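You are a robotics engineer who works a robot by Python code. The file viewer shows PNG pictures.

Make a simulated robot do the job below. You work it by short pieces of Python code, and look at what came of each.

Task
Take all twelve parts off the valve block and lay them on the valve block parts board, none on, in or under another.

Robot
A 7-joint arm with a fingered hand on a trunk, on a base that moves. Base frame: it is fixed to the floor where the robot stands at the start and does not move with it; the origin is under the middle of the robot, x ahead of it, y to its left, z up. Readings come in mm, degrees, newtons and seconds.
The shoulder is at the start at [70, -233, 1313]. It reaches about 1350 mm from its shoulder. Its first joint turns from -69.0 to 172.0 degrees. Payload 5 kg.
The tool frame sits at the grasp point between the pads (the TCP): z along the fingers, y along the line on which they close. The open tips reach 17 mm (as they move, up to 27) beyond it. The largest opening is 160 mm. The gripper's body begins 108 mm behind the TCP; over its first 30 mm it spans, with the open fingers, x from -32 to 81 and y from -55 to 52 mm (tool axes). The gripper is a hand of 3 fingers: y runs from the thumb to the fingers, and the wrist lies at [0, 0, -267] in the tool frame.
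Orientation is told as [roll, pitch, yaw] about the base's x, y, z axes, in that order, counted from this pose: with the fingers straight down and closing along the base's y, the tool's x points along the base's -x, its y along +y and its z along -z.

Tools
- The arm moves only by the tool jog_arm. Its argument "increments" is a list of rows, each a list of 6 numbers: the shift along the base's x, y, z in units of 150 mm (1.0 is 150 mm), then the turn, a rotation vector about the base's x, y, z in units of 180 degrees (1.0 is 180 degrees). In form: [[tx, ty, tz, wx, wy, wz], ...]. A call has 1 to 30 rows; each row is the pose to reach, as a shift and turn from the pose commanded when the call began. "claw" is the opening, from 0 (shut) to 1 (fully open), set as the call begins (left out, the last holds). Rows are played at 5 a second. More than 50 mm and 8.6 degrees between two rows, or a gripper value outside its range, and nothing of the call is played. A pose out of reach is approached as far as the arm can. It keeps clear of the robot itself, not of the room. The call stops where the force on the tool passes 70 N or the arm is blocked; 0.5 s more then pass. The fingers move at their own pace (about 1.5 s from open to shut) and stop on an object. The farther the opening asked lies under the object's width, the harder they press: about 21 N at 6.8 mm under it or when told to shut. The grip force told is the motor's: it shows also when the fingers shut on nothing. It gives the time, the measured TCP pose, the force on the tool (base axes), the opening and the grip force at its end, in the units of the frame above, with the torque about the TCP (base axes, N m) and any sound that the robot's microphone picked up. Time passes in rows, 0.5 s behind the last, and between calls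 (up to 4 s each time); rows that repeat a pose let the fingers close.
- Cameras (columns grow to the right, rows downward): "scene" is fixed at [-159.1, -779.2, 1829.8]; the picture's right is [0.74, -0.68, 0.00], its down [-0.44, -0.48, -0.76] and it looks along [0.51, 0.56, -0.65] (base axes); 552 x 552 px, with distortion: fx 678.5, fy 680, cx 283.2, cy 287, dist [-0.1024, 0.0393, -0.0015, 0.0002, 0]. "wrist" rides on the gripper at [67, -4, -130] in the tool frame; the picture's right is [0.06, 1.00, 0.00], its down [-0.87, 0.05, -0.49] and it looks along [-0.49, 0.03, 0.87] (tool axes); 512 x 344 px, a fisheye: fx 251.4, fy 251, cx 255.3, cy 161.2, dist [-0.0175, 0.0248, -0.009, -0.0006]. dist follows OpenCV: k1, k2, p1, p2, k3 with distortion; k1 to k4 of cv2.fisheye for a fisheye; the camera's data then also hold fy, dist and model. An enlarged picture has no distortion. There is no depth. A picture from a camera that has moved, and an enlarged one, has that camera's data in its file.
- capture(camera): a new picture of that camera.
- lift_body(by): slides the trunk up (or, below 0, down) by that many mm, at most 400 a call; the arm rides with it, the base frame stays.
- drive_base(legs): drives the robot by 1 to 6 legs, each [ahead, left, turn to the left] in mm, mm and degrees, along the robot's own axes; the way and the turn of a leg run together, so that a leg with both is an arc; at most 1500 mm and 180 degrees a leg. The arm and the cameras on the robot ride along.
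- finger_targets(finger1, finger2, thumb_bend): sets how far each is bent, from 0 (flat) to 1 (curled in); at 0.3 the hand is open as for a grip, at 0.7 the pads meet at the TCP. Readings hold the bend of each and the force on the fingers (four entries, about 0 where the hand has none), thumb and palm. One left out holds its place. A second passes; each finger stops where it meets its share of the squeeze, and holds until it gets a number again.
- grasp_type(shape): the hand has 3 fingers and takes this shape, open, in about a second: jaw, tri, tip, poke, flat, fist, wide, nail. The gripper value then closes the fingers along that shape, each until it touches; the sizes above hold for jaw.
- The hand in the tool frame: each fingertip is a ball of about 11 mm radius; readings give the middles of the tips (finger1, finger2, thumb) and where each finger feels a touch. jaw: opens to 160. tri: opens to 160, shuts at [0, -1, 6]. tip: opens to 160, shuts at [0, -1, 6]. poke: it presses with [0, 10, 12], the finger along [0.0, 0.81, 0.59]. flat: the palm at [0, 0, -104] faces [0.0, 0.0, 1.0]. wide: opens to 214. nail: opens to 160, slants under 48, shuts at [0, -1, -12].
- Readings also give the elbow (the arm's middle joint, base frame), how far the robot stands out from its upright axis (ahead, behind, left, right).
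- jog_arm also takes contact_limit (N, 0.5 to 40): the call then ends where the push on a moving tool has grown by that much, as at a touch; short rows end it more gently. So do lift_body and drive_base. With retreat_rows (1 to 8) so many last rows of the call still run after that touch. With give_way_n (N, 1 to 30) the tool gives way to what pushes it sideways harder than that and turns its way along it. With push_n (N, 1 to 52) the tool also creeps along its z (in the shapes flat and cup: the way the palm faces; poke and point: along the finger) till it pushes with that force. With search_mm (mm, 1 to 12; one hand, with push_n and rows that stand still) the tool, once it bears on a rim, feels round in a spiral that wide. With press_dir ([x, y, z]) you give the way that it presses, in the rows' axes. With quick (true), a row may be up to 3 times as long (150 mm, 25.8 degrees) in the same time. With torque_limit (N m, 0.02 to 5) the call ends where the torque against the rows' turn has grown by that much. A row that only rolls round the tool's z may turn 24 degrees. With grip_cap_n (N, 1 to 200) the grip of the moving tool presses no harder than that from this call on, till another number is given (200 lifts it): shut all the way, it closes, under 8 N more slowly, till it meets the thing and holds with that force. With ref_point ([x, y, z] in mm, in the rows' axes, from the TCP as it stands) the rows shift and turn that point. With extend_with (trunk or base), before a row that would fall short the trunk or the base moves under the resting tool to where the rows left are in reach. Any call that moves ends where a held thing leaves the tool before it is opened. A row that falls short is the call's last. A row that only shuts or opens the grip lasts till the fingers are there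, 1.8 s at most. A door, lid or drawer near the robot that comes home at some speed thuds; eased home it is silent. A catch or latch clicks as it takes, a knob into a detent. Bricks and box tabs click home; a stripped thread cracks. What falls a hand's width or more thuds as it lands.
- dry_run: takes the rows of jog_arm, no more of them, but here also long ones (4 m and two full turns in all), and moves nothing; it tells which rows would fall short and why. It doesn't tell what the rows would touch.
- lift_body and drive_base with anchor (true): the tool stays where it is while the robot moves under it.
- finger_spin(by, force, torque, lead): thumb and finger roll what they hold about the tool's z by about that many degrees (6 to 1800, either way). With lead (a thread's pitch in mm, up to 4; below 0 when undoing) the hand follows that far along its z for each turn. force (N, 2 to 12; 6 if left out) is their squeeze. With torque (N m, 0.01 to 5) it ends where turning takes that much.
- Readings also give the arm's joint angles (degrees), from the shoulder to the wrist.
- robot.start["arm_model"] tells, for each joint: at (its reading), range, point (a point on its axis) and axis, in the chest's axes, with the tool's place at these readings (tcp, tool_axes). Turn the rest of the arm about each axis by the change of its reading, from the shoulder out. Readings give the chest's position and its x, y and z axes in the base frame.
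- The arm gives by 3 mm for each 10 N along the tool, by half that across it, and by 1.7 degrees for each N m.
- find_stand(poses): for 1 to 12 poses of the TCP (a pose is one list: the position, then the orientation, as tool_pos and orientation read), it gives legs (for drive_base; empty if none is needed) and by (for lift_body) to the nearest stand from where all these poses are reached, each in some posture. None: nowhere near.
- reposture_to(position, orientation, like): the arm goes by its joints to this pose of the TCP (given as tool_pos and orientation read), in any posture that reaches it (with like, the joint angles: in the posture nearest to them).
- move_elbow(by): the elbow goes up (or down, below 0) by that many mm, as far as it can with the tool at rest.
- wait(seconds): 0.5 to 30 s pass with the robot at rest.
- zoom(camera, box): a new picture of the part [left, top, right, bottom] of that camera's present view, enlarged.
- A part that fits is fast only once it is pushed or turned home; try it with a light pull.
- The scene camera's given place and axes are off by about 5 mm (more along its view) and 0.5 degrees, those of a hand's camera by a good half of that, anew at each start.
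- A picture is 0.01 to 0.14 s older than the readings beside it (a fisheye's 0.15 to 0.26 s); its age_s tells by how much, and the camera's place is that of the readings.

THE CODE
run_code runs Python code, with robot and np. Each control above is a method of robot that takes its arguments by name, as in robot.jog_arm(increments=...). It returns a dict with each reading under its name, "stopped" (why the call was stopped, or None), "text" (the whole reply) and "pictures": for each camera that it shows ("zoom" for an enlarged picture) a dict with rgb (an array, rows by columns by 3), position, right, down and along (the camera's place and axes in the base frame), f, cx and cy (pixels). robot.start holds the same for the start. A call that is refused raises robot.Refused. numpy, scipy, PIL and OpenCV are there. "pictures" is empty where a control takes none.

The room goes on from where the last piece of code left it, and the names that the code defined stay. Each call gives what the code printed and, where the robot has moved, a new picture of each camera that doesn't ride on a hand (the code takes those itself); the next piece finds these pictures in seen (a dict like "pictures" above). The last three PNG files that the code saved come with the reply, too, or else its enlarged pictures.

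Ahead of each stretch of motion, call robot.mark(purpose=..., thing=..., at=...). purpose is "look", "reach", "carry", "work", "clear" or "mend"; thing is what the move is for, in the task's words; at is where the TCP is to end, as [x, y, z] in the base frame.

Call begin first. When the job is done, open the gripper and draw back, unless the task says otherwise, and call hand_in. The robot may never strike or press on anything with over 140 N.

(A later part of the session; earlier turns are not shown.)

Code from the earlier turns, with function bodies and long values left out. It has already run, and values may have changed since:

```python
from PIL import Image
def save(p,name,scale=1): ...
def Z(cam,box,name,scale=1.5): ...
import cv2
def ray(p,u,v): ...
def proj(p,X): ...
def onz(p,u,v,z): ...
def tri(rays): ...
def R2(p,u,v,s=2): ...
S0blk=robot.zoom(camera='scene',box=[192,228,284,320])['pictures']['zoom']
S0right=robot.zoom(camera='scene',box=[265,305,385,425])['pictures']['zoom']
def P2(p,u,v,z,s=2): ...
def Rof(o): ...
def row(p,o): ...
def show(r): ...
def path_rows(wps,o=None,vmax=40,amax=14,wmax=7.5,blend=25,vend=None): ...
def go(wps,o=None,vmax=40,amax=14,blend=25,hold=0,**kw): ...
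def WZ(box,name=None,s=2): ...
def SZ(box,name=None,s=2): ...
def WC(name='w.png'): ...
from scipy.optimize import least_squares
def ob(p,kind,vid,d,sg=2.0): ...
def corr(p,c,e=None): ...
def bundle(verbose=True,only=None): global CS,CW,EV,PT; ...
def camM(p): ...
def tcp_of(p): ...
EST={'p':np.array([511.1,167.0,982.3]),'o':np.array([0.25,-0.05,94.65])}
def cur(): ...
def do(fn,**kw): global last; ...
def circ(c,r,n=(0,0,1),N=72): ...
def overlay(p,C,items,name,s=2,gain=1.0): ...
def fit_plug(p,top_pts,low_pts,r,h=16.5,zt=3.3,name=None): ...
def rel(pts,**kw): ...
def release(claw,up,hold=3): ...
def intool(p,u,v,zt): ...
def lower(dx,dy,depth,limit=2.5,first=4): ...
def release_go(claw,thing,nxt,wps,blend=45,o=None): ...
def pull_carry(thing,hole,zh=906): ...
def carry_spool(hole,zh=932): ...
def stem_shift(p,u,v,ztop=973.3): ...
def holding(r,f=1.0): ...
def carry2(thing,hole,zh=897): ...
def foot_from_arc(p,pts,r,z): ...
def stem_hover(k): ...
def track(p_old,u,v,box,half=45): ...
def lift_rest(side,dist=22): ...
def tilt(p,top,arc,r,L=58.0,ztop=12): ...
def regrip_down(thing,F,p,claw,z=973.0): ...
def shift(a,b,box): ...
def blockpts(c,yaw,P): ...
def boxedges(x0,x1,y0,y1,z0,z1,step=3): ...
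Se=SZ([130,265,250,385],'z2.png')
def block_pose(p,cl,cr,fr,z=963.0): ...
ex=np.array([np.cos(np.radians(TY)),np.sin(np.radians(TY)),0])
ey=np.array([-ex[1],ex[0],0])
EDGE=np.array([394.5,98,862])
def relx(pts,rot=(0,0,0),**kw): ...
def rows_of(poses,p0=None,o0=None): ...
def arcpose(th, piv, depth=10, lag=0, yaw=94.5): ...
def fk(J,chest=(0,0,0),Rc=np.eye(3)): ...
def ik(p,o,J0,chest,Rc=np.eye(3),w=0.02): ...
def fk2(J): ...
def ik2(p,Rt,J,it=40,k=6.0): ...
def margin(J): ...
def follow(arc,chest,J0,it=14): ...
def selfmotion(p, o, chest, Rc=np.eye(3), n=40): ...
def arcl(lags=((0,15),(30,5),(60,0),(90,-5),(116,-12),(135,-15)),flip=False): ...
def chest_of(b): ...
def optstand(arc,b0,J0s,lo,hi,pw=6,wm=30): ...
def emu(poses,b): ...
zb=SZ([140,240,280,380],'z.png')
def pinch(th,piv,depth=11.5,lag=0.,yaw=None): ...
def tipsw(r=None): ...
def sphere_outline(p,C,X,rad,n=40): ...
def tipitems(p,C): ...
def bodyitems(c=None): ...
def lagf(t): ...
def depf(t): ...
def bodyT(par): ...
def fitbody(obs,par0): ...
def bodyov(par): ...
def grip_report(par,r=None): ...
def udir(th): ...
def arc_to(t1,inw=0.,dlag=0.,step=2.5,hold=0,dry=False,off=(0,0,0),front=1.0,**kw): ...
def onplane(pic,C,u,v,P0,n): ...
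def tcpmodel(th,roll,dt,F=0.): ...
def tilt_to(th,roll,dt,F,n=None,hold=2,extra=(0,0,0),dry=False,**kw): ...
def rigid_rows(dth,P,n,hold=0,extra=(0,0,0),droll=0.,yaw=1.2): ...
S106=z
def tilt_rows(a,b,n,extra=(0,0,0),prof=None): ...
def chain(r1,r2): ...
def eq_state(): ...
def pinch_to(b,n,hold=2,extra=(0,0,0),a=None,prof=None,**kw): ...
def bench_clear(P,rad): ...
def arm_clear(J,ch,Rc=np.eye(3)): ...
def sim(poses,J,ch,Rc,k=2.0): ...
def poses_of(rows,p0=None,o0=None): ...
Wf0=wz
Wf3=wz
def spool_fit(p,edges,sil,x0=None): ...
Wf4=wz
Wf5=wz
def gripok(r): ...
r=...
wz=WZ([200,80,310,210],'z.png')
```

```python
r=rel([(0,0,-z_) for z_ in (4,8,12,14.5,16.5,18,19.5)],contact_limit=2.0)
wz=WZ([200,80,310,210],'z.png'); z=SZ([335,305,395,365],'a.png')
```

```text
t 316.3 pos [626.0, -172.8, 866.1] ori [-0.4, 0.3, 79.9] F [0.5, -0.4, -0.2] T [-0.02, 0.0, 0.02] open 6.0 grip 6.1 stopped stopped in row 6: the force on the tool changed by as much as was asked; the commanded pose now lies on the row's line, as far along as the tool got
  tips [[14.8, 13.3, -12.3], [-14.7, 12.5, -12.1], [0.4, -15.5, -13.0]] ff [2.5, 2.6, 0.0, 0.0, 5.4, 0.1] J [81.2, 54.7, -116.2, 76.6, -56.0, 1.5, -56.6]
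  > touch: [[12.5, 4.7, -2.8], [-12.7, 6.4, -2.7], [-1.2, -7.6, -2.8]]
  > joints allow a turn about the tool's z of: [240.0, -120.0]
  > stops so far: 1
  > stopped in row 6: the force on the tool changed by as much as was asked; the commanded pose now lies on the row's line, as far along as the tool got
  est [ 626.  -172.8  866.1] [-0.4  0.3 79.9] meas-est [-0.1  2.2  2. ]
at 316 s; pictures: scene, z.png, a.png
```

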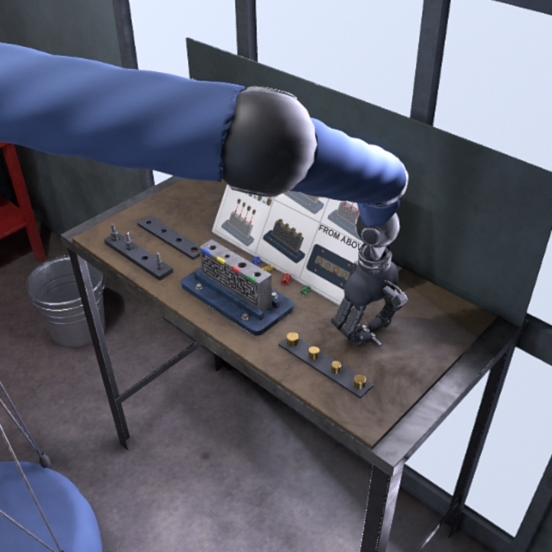

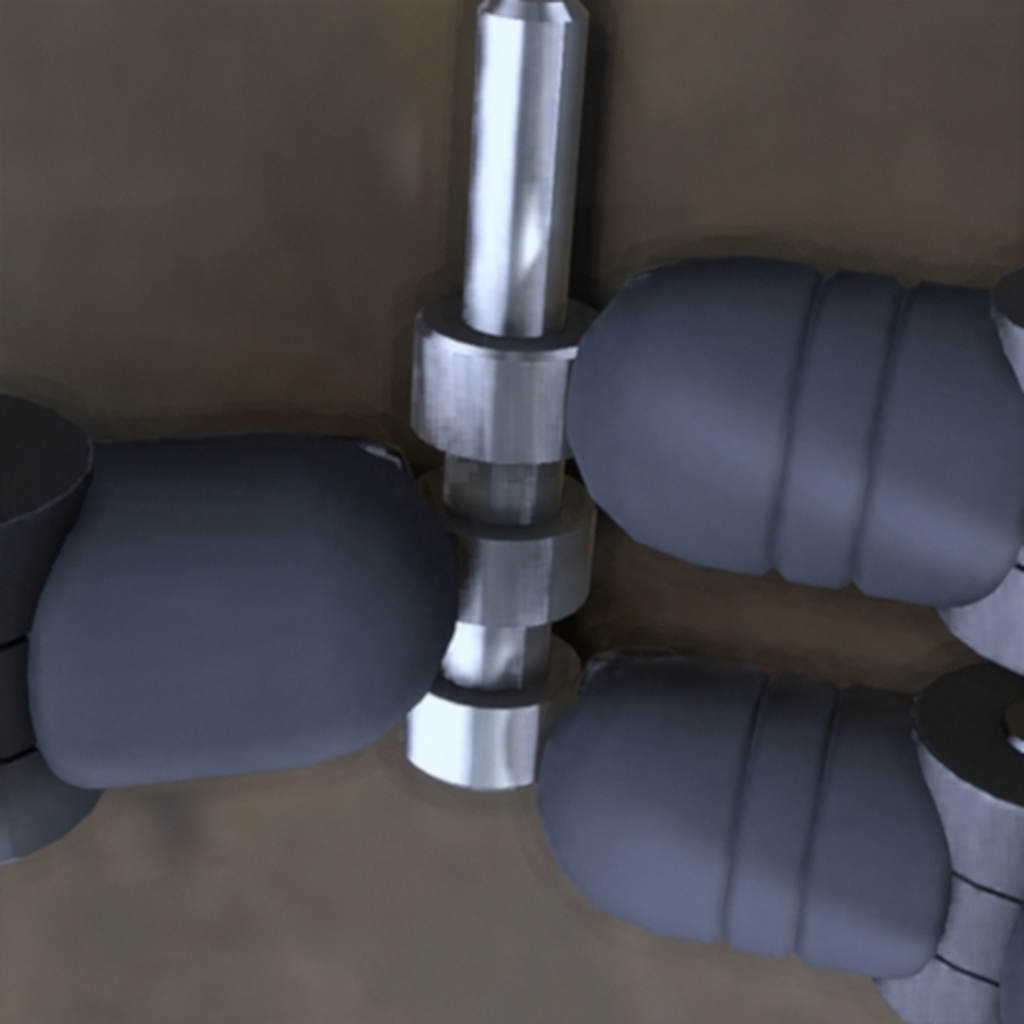

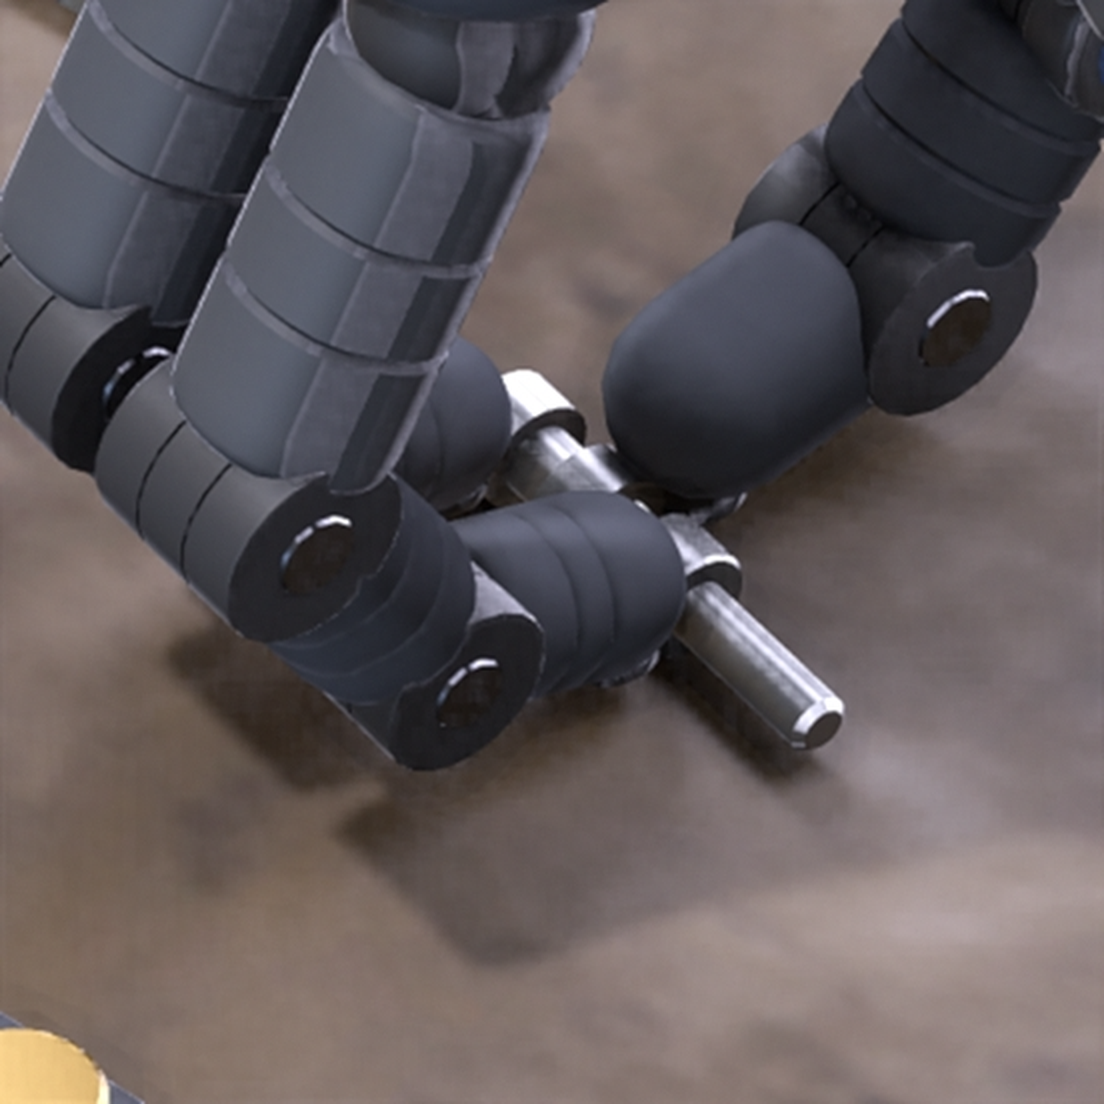

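```python
robot.mark(purpose='clear',thing='green spool',at=[626.,-173.,945.])
r=release(0.15,[4,14,32,55,72,80],hold=3)
w=WC('w.png'); z=SZ([255,290,415,410],'a.png')
```

```text
t 319.3 pos [628.0, -171.8, 948.0] ori [-0.2, -0.1, 80.0] F [0.0, -0.3, 0.0] T [-0.01, -0.03, -0.03] open 21.9 grip 0.1 stopped None
  tips [[15.1, 21.8, -12.7], [-15.3, 21.9, -10.8], [0.2, -24.3, -12.6]] ff [0.0, 0.0, 0.0, 0.0, 0.1, 0.0] J [86.8, 57.8, -114.1, 81.6, -62.9, 1.7, -55.7]
  > joints allow a turn about the tool's z of: [230.0, -120.0]
  > stops so far: 1
  est [ 626.6  -172.5   946.67] [-0.34  0.18 79.93] meas-est [2.  1.  1.9]
at 319 s; pictures: scene, w.png, a.png
```

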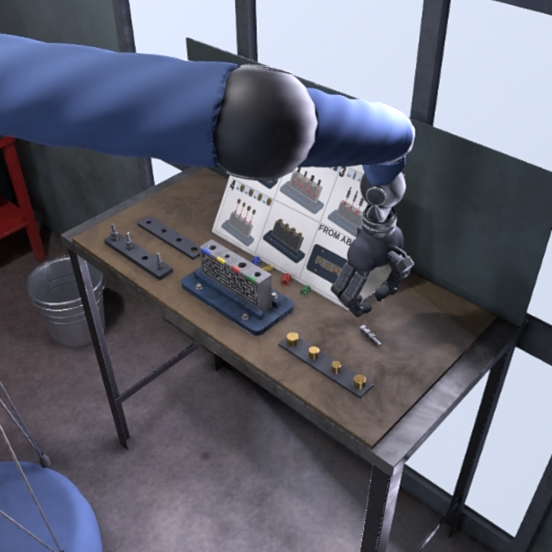

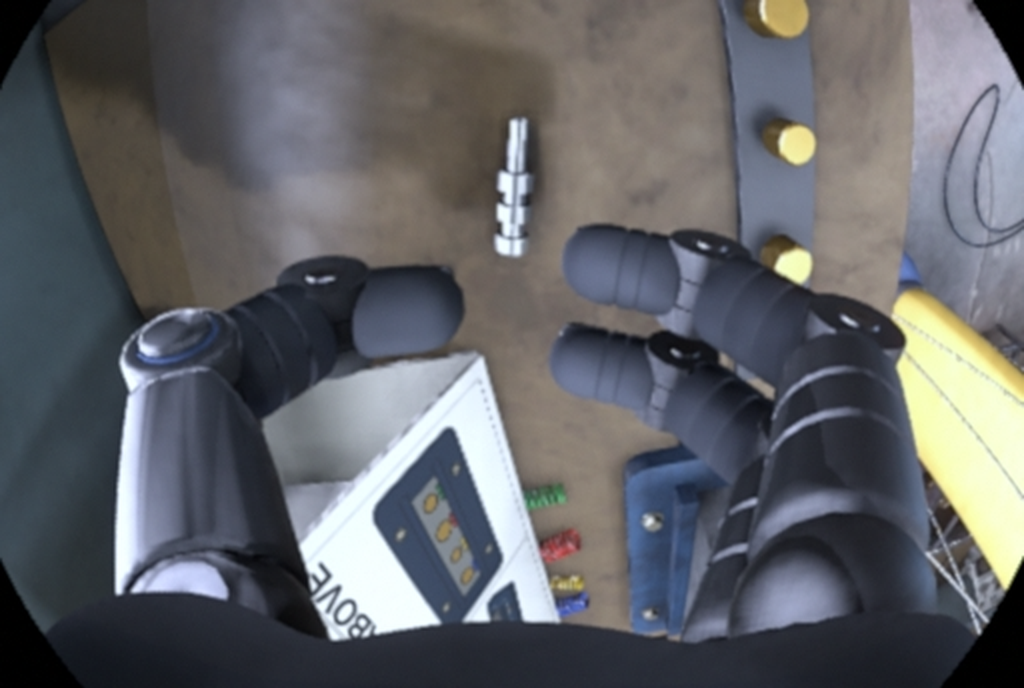

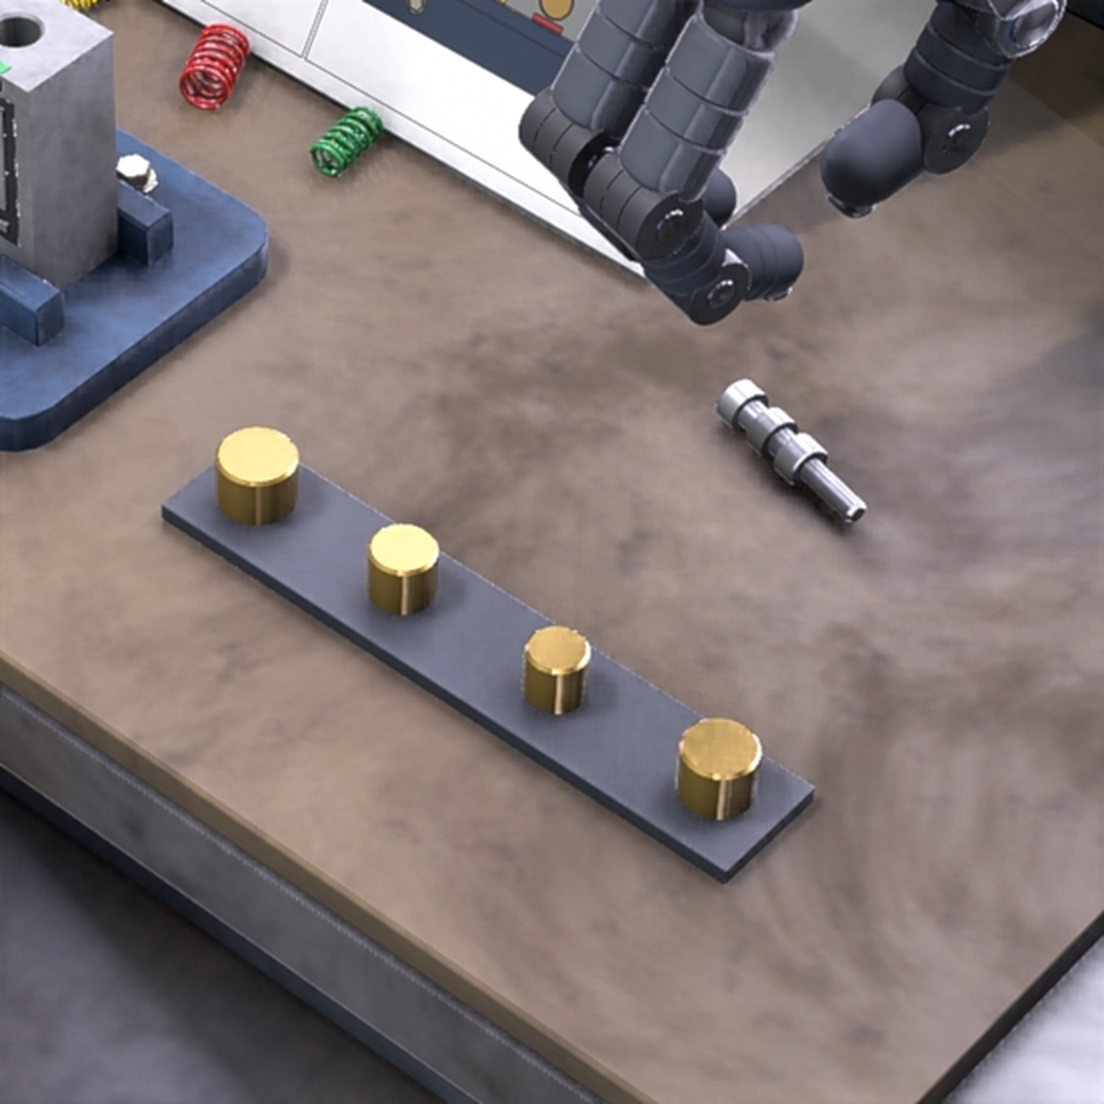

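```python
wz=WZ([235,225,320,320],'a.png')
def rewarp(src,ref):
    h,w_=ref['rgb'].shape[:2]; u,v=np.meshgrid(np.arange(w_),np.arange(h))
    D=((u-ref['cx'])/ref['f'])[...,None]*np.array(ref['right'])+((v-ref['cy'])/ref['f'])[...,None]*np.array(ref['down'])+np.array(ref['along'])
    zz=D@np.array(src['along']); mx=(D@np.array(src['right']))/zz*src['f']+src['cx']; my=(D@np.array(src['down']))/zz*src['f']+src['cy']
    return dict(ref,rgb=cv2.remap(src['rgb'],mx.astype(np.float32),my.astype(np.float32),cv2.INTER_CUBIC))
for n in ['S0blk','S0right','Sleft','Se','Sa','Sb','S62','S63','S64','zb','S106']:
    p=globals()[n]; print(n,round(p['f']),P2(p,552,552,862).round())
A_=rewarp(S0blk,zb); B_=rewarp(S0right,S106)
im=np.dstack([cv2.cvtColor(A_['rgb'],cv2.COLOR_RGB2GRAY)]+[cv2.cvtColor(zb['rgb'],cv2.COLOR_RGB2GRAY)]*2)
Image.fromarray(np.clip(255*(im/255.)**0.7,0,255).astype(np.uint8)).resize((1104,1104),Image.LANCZOS).save('b.png')
im=np.dstack([cv2.cvtColor(B_['rgb'],cv2.COLOR_RGB2GRAY)]+[cv2.cvtColor(S106['rgb'],cv2.COLOR_RGB2GRAY)]*2)
Image.fromarray(np.clip(255*(im/255.)**0.7,0,255).astype(np.uint8)).resize((1104,1104),Image.LANCZOS).save('c.png')
```

```text
S0blk 4063 [561. 153. 862.]
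S0right 3101 [ 508. -175.  862.]
Sleft 3090 [582. 363. 862.]
Se 3090 [381.  93. 862.]
Sa 4063 [561. 153. 862.]
Sb 4063 [561. 153. 862.]
S62 2874 [558. 126. 862.]
S63 2864 [468. 119. 862.]
S64 2864 [468. 119. 862.]
zb 2656 [440. 101. 862.]
S106 2487 [526.  88. 862.]
at 319 s; pictures: a.png, b.png, c.png
```

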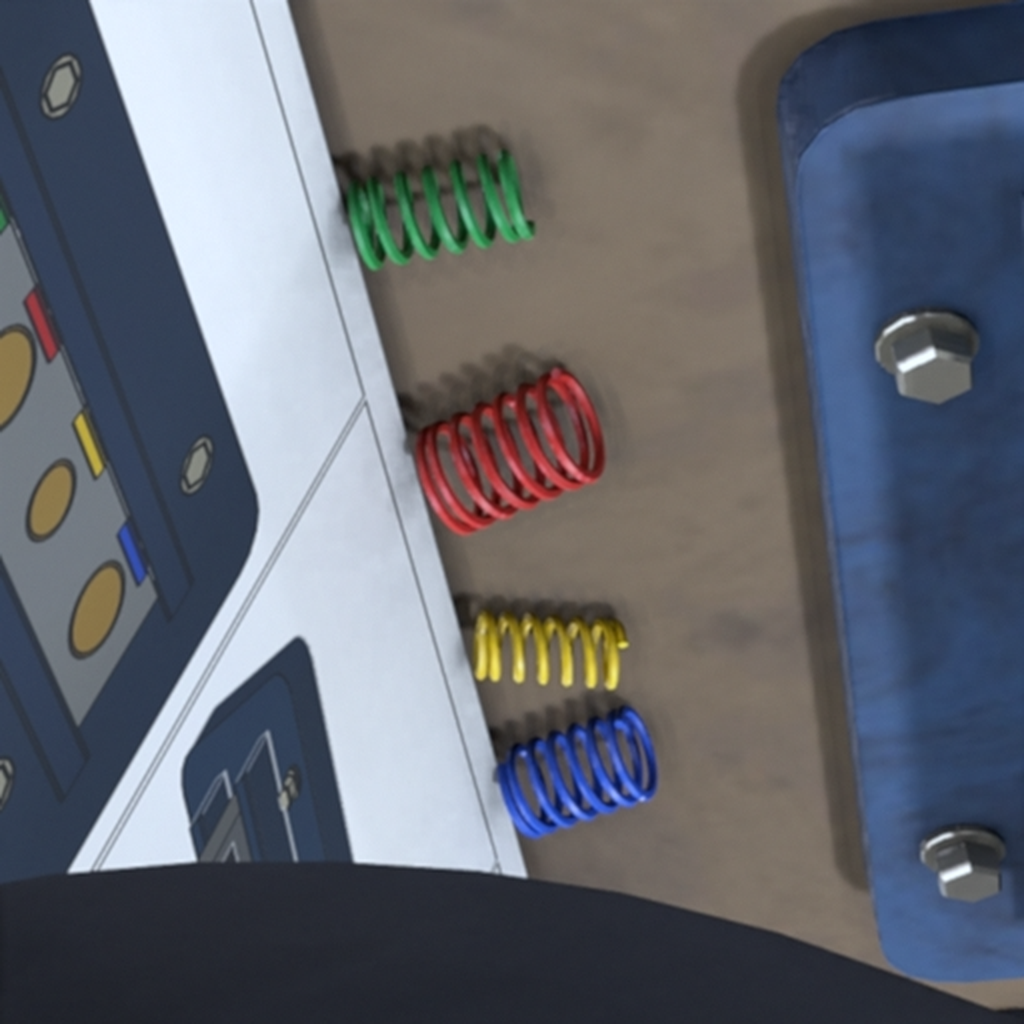

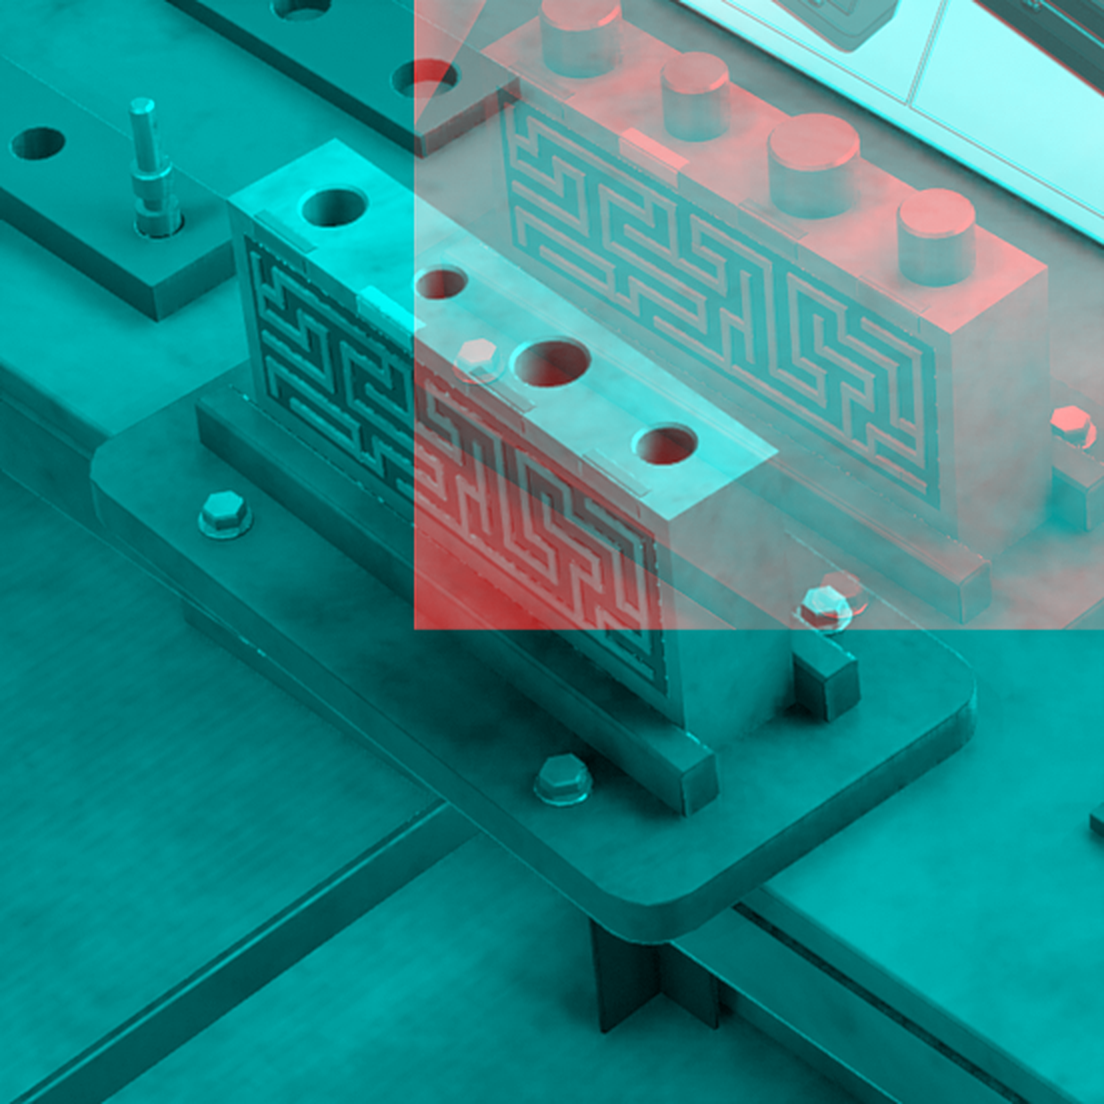

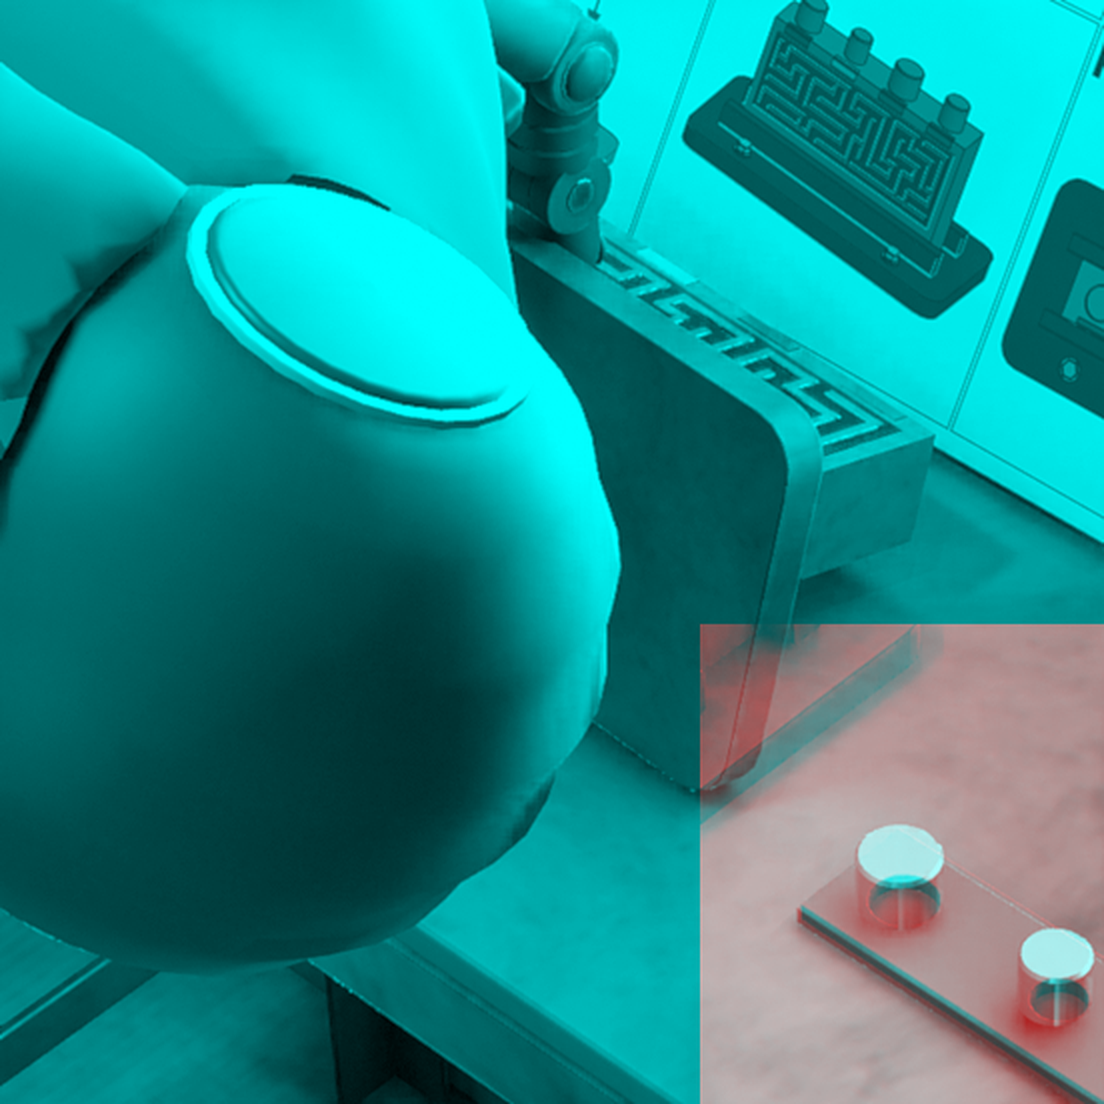

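```python
A_=rewarp(Se,zb)
def prof_edge(p,y):
    q=corr(p,CS); base=EDGE+ey*y; out=[]
    for t in np.arange(-60,25,0.25):
        vals=[]
        for dy in np.arange(-12,12,1.):
            u,v=proj(q,base+ey*dy+ex*t); 
            vals.append(cv2.getRectSubPix(cv2.cvtColor(p['rgb'],cv2.COLOR_RGB2GRAY),(1,1),(float(u),float(v)),patchType=cv2.CV_32F)[0,0])
        out.append(np.mean(vals))
    return np.array(out)
ts=np.arange(-60,25,0.25)
znow=SZ([200,330,300,430],None)
from scipy.signal import find_peaks
for nm,p in [('Se',Se),('zb',zb),('now',znow)]:
    for y in (-95,):
        pr=prof_edge(p,y); g=np.abs(np.gradient(np.log(pr+5))); pk,_=find_peaks(g,height=0.012); print(nm,y,[(float(ts[i]),round(float(g[i]),3)) for i in pk])
Image.fromarray(np.hstack([A_['rgb'][350:,200:],zb['rgb'][350:,200:]])).resize((1408,404),Image.LANCZOS).save('a.png')
```

```text
Se -95 [(-42.5, 0.017), (-41.5, 0.019), (-40.5, 0.016), (-39.5, 0.016), (-38.25, 0.019), (-37.5, 0.02), (-36.75, 0.019), (-32.25, 0.019), (-31.25, 0.297), (-30.25, 0.126), (-12.5, 0.231), (-11.75, 0.019), (-11.0, 0.04), (-9.0, 0.022), (-8.0, 0.185), (-1.25, 0.086), (0.25, 0.064)]
zb -95 [(-42.25, 0.014), (-41.0, 0.016), (-40.25, 0.016), (-38.25, 0.086), (-37.0, 0.055), (-29.5, 0.078), (-4.75, 0.015), (-3.0, 0.013), (2.25, 0.019), (2.75, 0.019), (6.0, 0.012)]
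now -95 [(-42.25, 0.014), (-40.75, 0.018), (-39.75, 0.017), (-38.5, 0.014), (-36.5, 0.108), (-35.5, 0.015), (-31.25, 0.46), (-30.5, 0.123), (-13.25, 0.029), (-12.25, 0.057), (-11.25, 0.065), (-9.25, 0.031), (-8.5, 0.067), (-3.25, 0.036), (-2.0, 0.103), (-1.0, 0.022), (-0.25, 0.045)]
at 319 s; pictures: a.png
```

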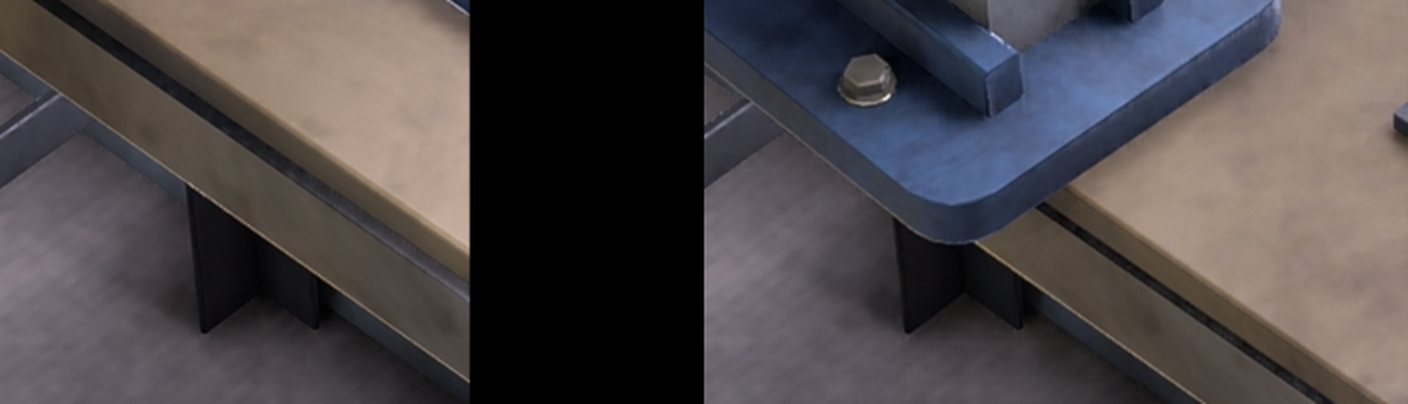

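```python
robot.mark(purpose='clear',thing='valve block parts board',at=[340.,-120.,1080.])
rows=path_rows([(560,-165,1020),(340,-120,1080)],None,vmax=44,amax=12,blend=70)
d=robot.dry_run(increments=rows); print(len(rows),d['text'])
r=do(robot.jog_arm,increments=rows,claw=1.0)
w=WC('w.png'); a=SZ([90,190,320,350],'a.png'); b=SZ([240,250,420,410],'b.png')
```

```text
11 every row is in reach
fingertips at the last pose, as now bent (base frame): [[315.0, -132.0, 1092.0], [320.0, -102.0, 1091.0], [363.0, -125.0, 1093.0]]
t 322.0 pos [338.0, -120.6, 1081.7] ori [-0.2, -0.1, 80.0] F [-0.3, 0.2, -0.4] T [-0.01, 0.01, 0.0] open 159.3 grip 0.0 stopped None
  tips [[15.1, 91.2, 5.7], [-15.2, 89.8, 5.9], [-0.1, -92.5, 5.2]] ff [0.1, 0.0, 0.0, 0.0, 0.1, 0.0] J [93.0, 84.9, -107.7, 127.0, -78.0, -9.0, -39.3]
  > joints allow a turn about the tool's z of: [210.0, -130.0]
  > stops so far: 1
  est [ 339.4  -120.18 1080.51] [-0.3   0.1  79.95] meas-est [-2.  -0.6  1.7]
at 322 s; pictures: scene, w.png, a.png, b.png
```

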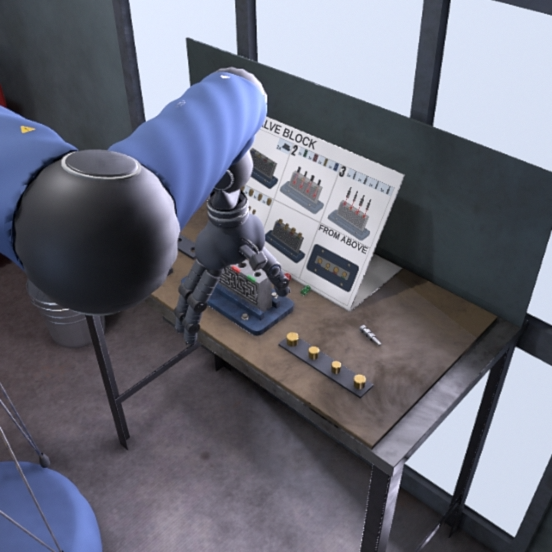

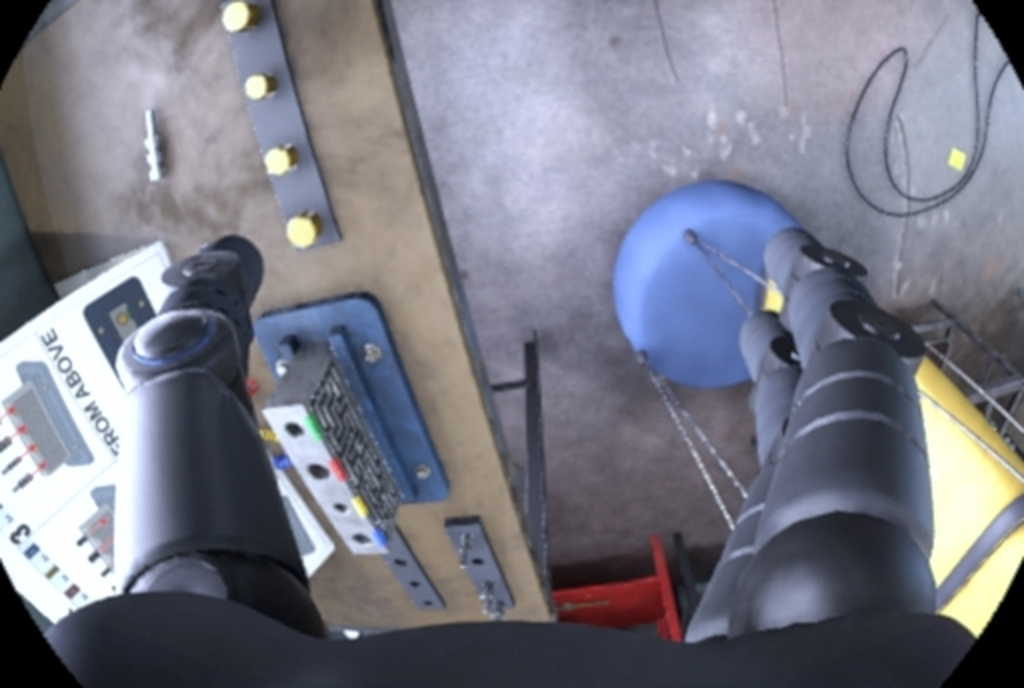

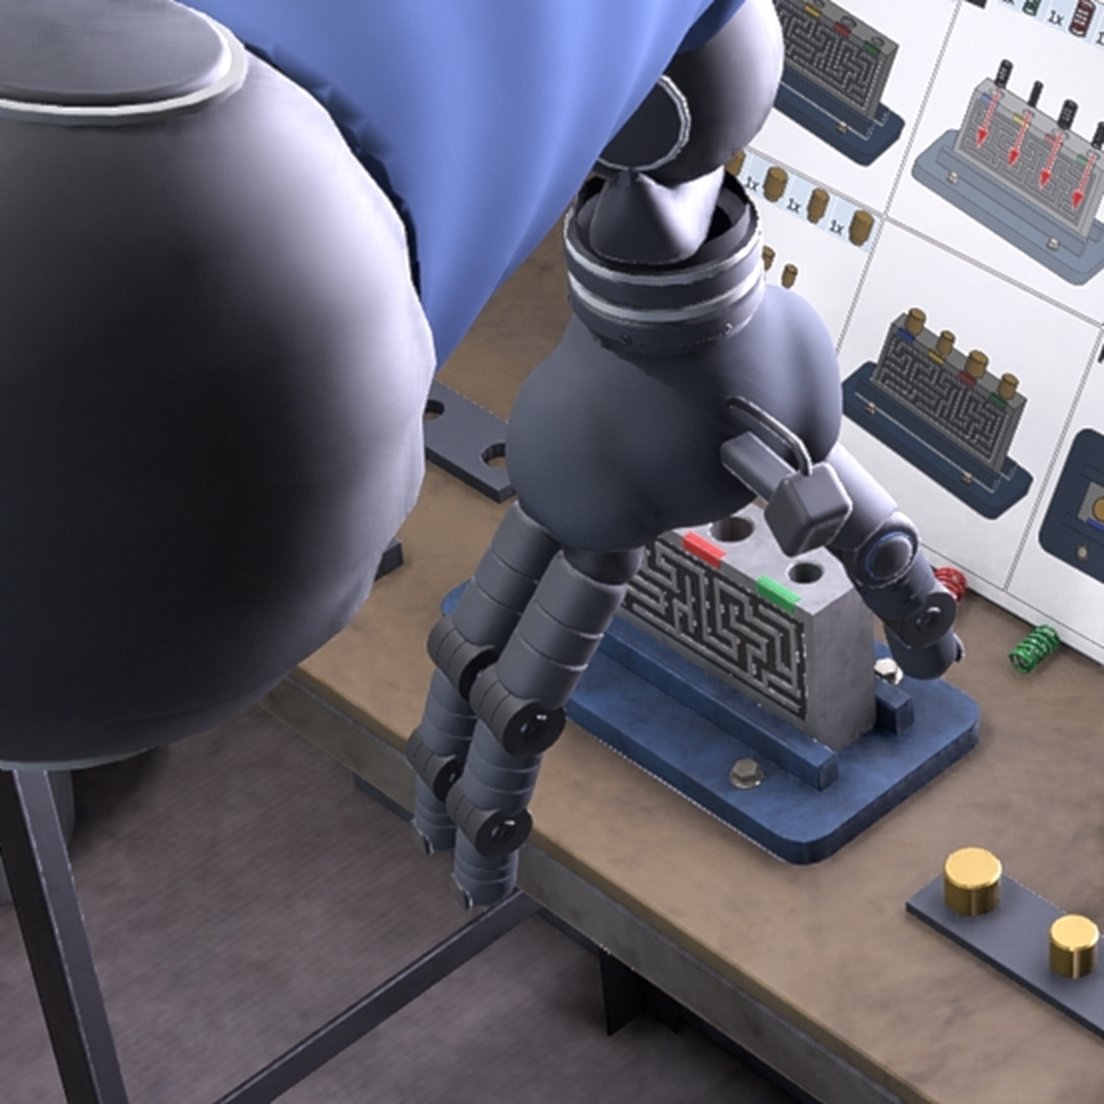

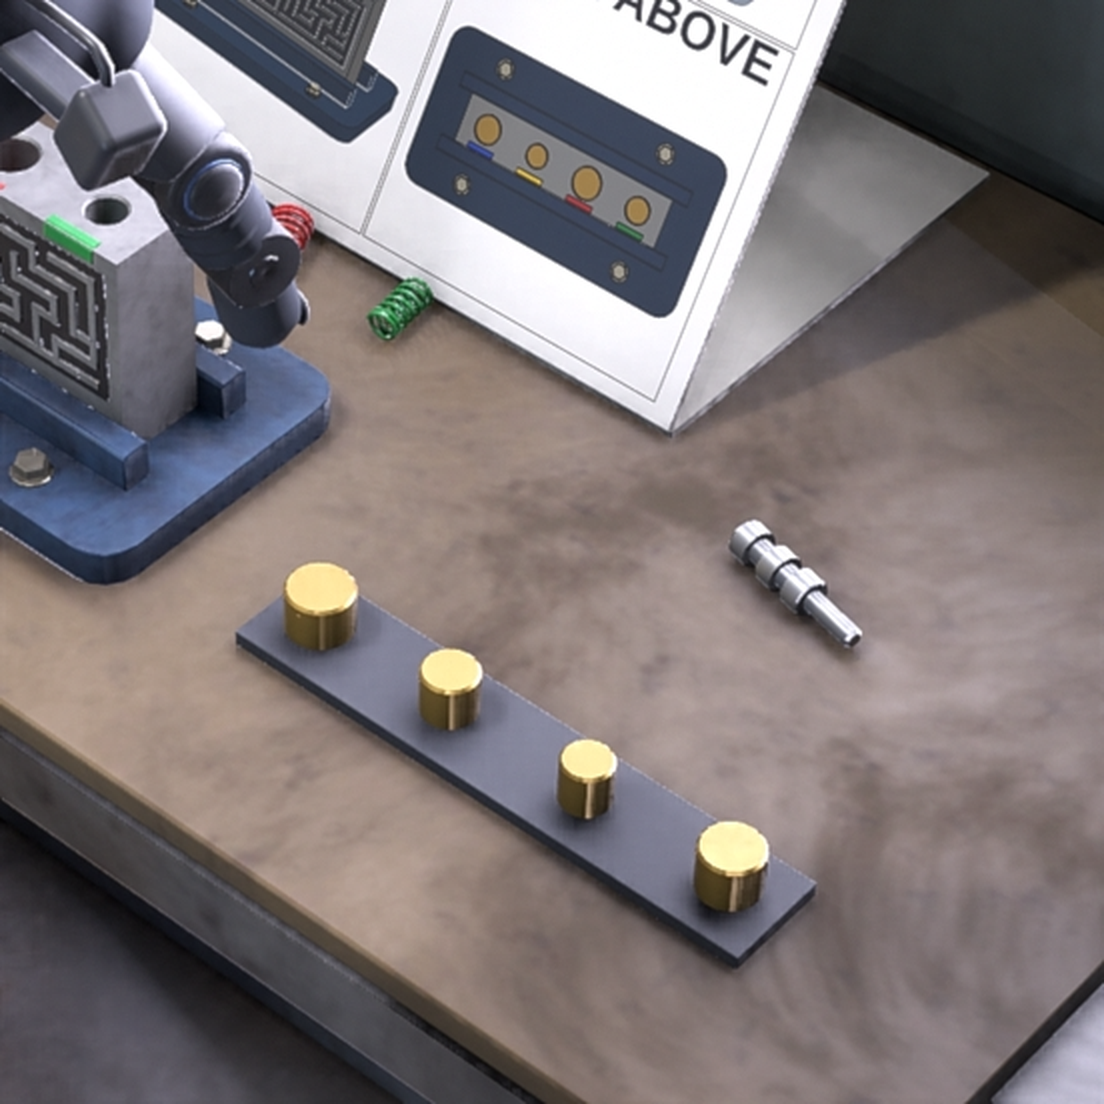

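```python
wz=WZ([205,245,275,315],'a.png')
print(P2(corr(z,CS),852,512,869),P2(corr(b,CS),851,637,869))
```

```text
[ 618.74 -209.93  869.  ] [ 619.54 -209.92  869.  ]
at 322 s; pictures: a.png
```

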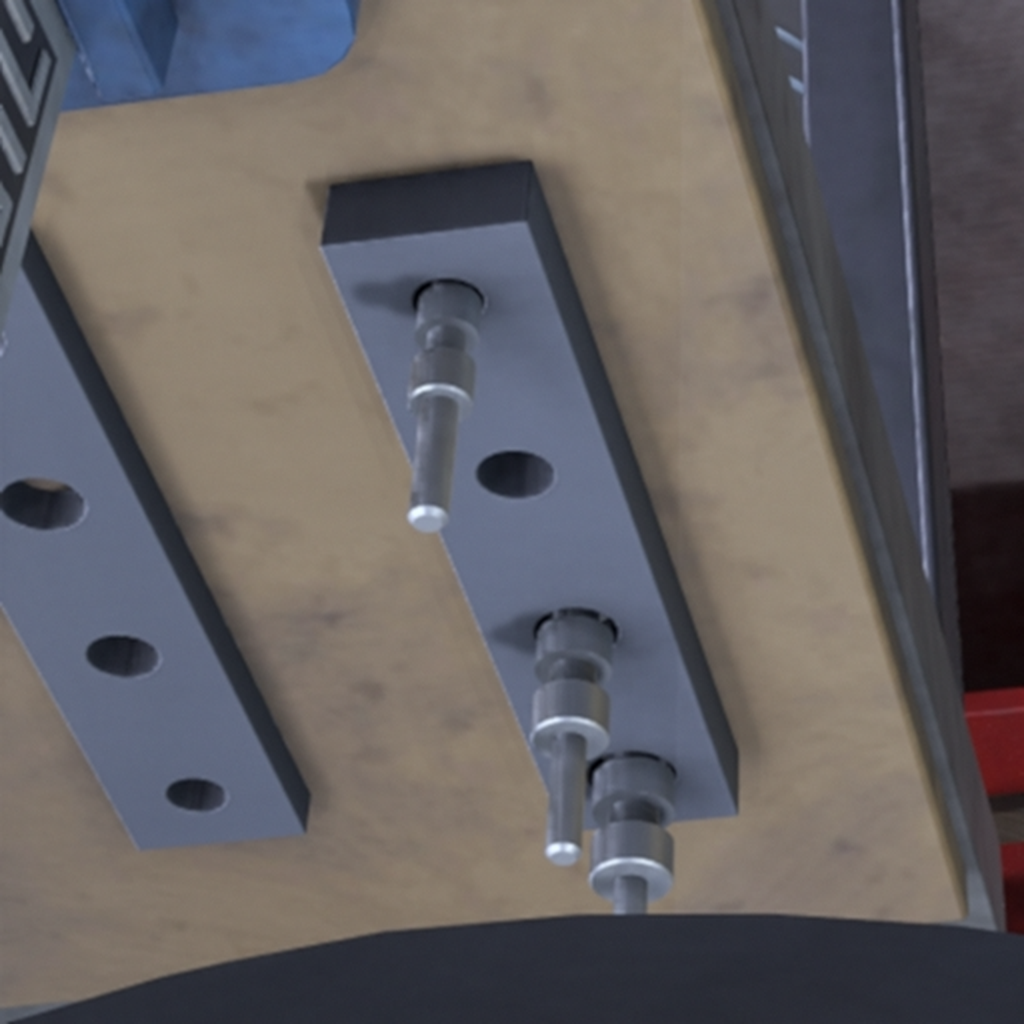

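```python
a1=SZ([280,270,390,360],None)
robot.wait(seconds=4)
a2=SZ([280,270,390,360],'a.png')
q=corr(a1,CS)
for nm,X in [('spool',(622,-182,869)),('green spring',(628,7,868))]:
    u,v=proj(q,np.array(X,float)).astype(int); print(nm,shift(a1,a2,(max(u-64,0),max(v-64,0),min(u+64,552),v+64)))
```

```text
spool ((0.012951847339884637, -0.007916993395113536), 0.9924400201998651)
green spring ((0.017480685457954337, 8.09332868243473e-05), 0.9848684349562973)
at 326 s; pictures: scene, a.png
```

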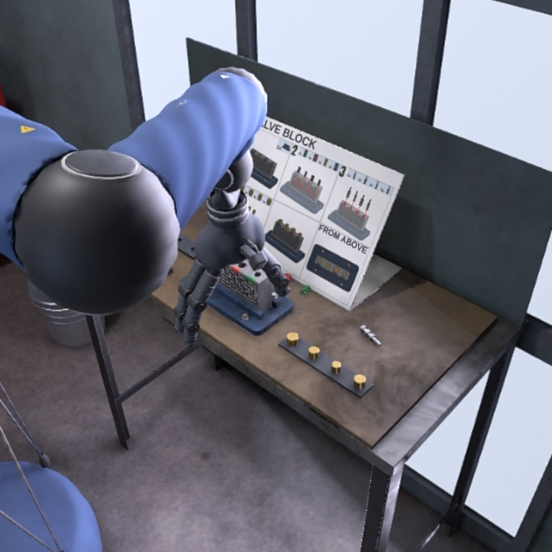

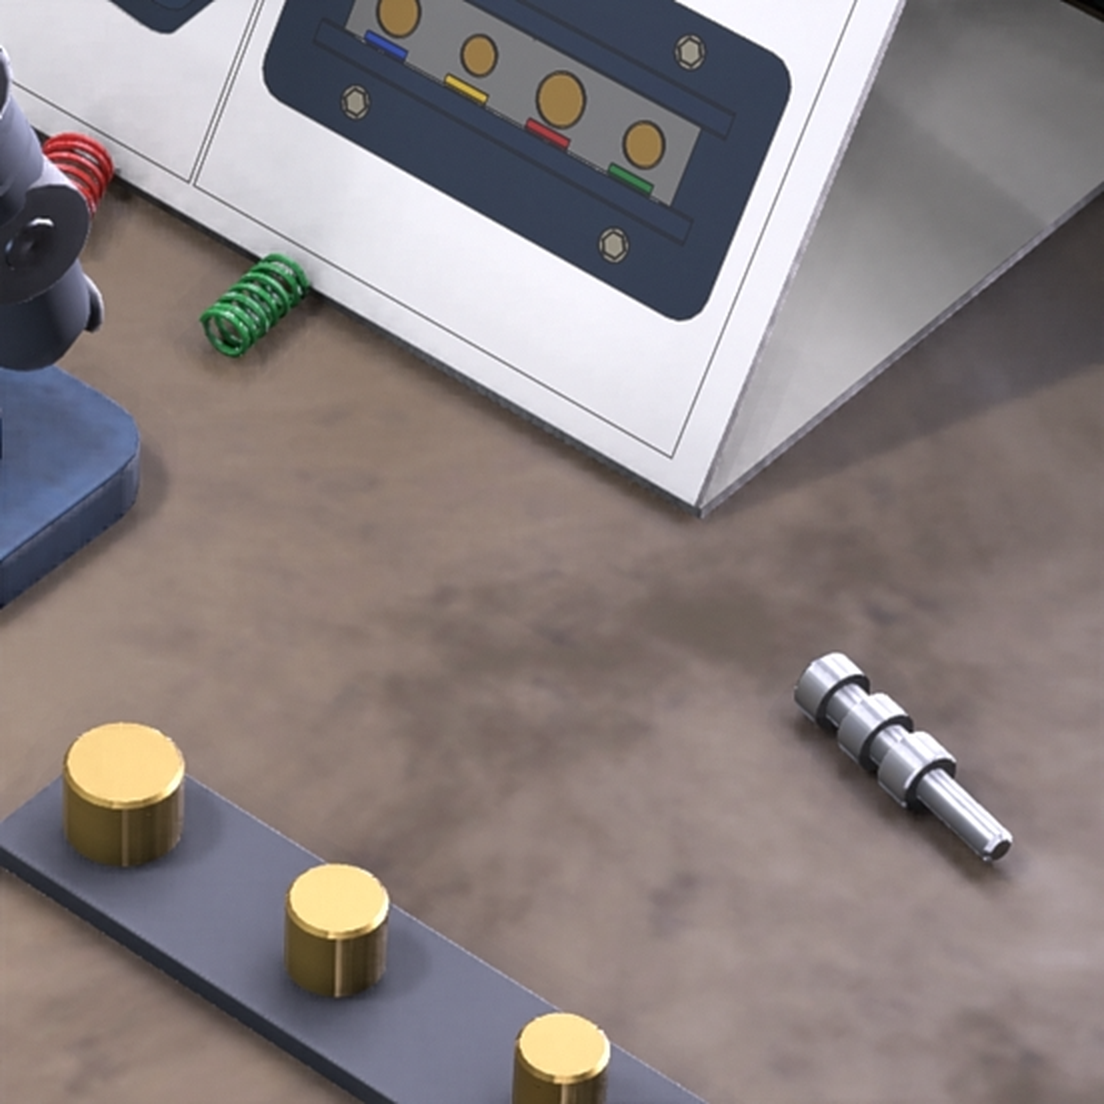

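Request:
hand_in()

```text
Handed in.
```

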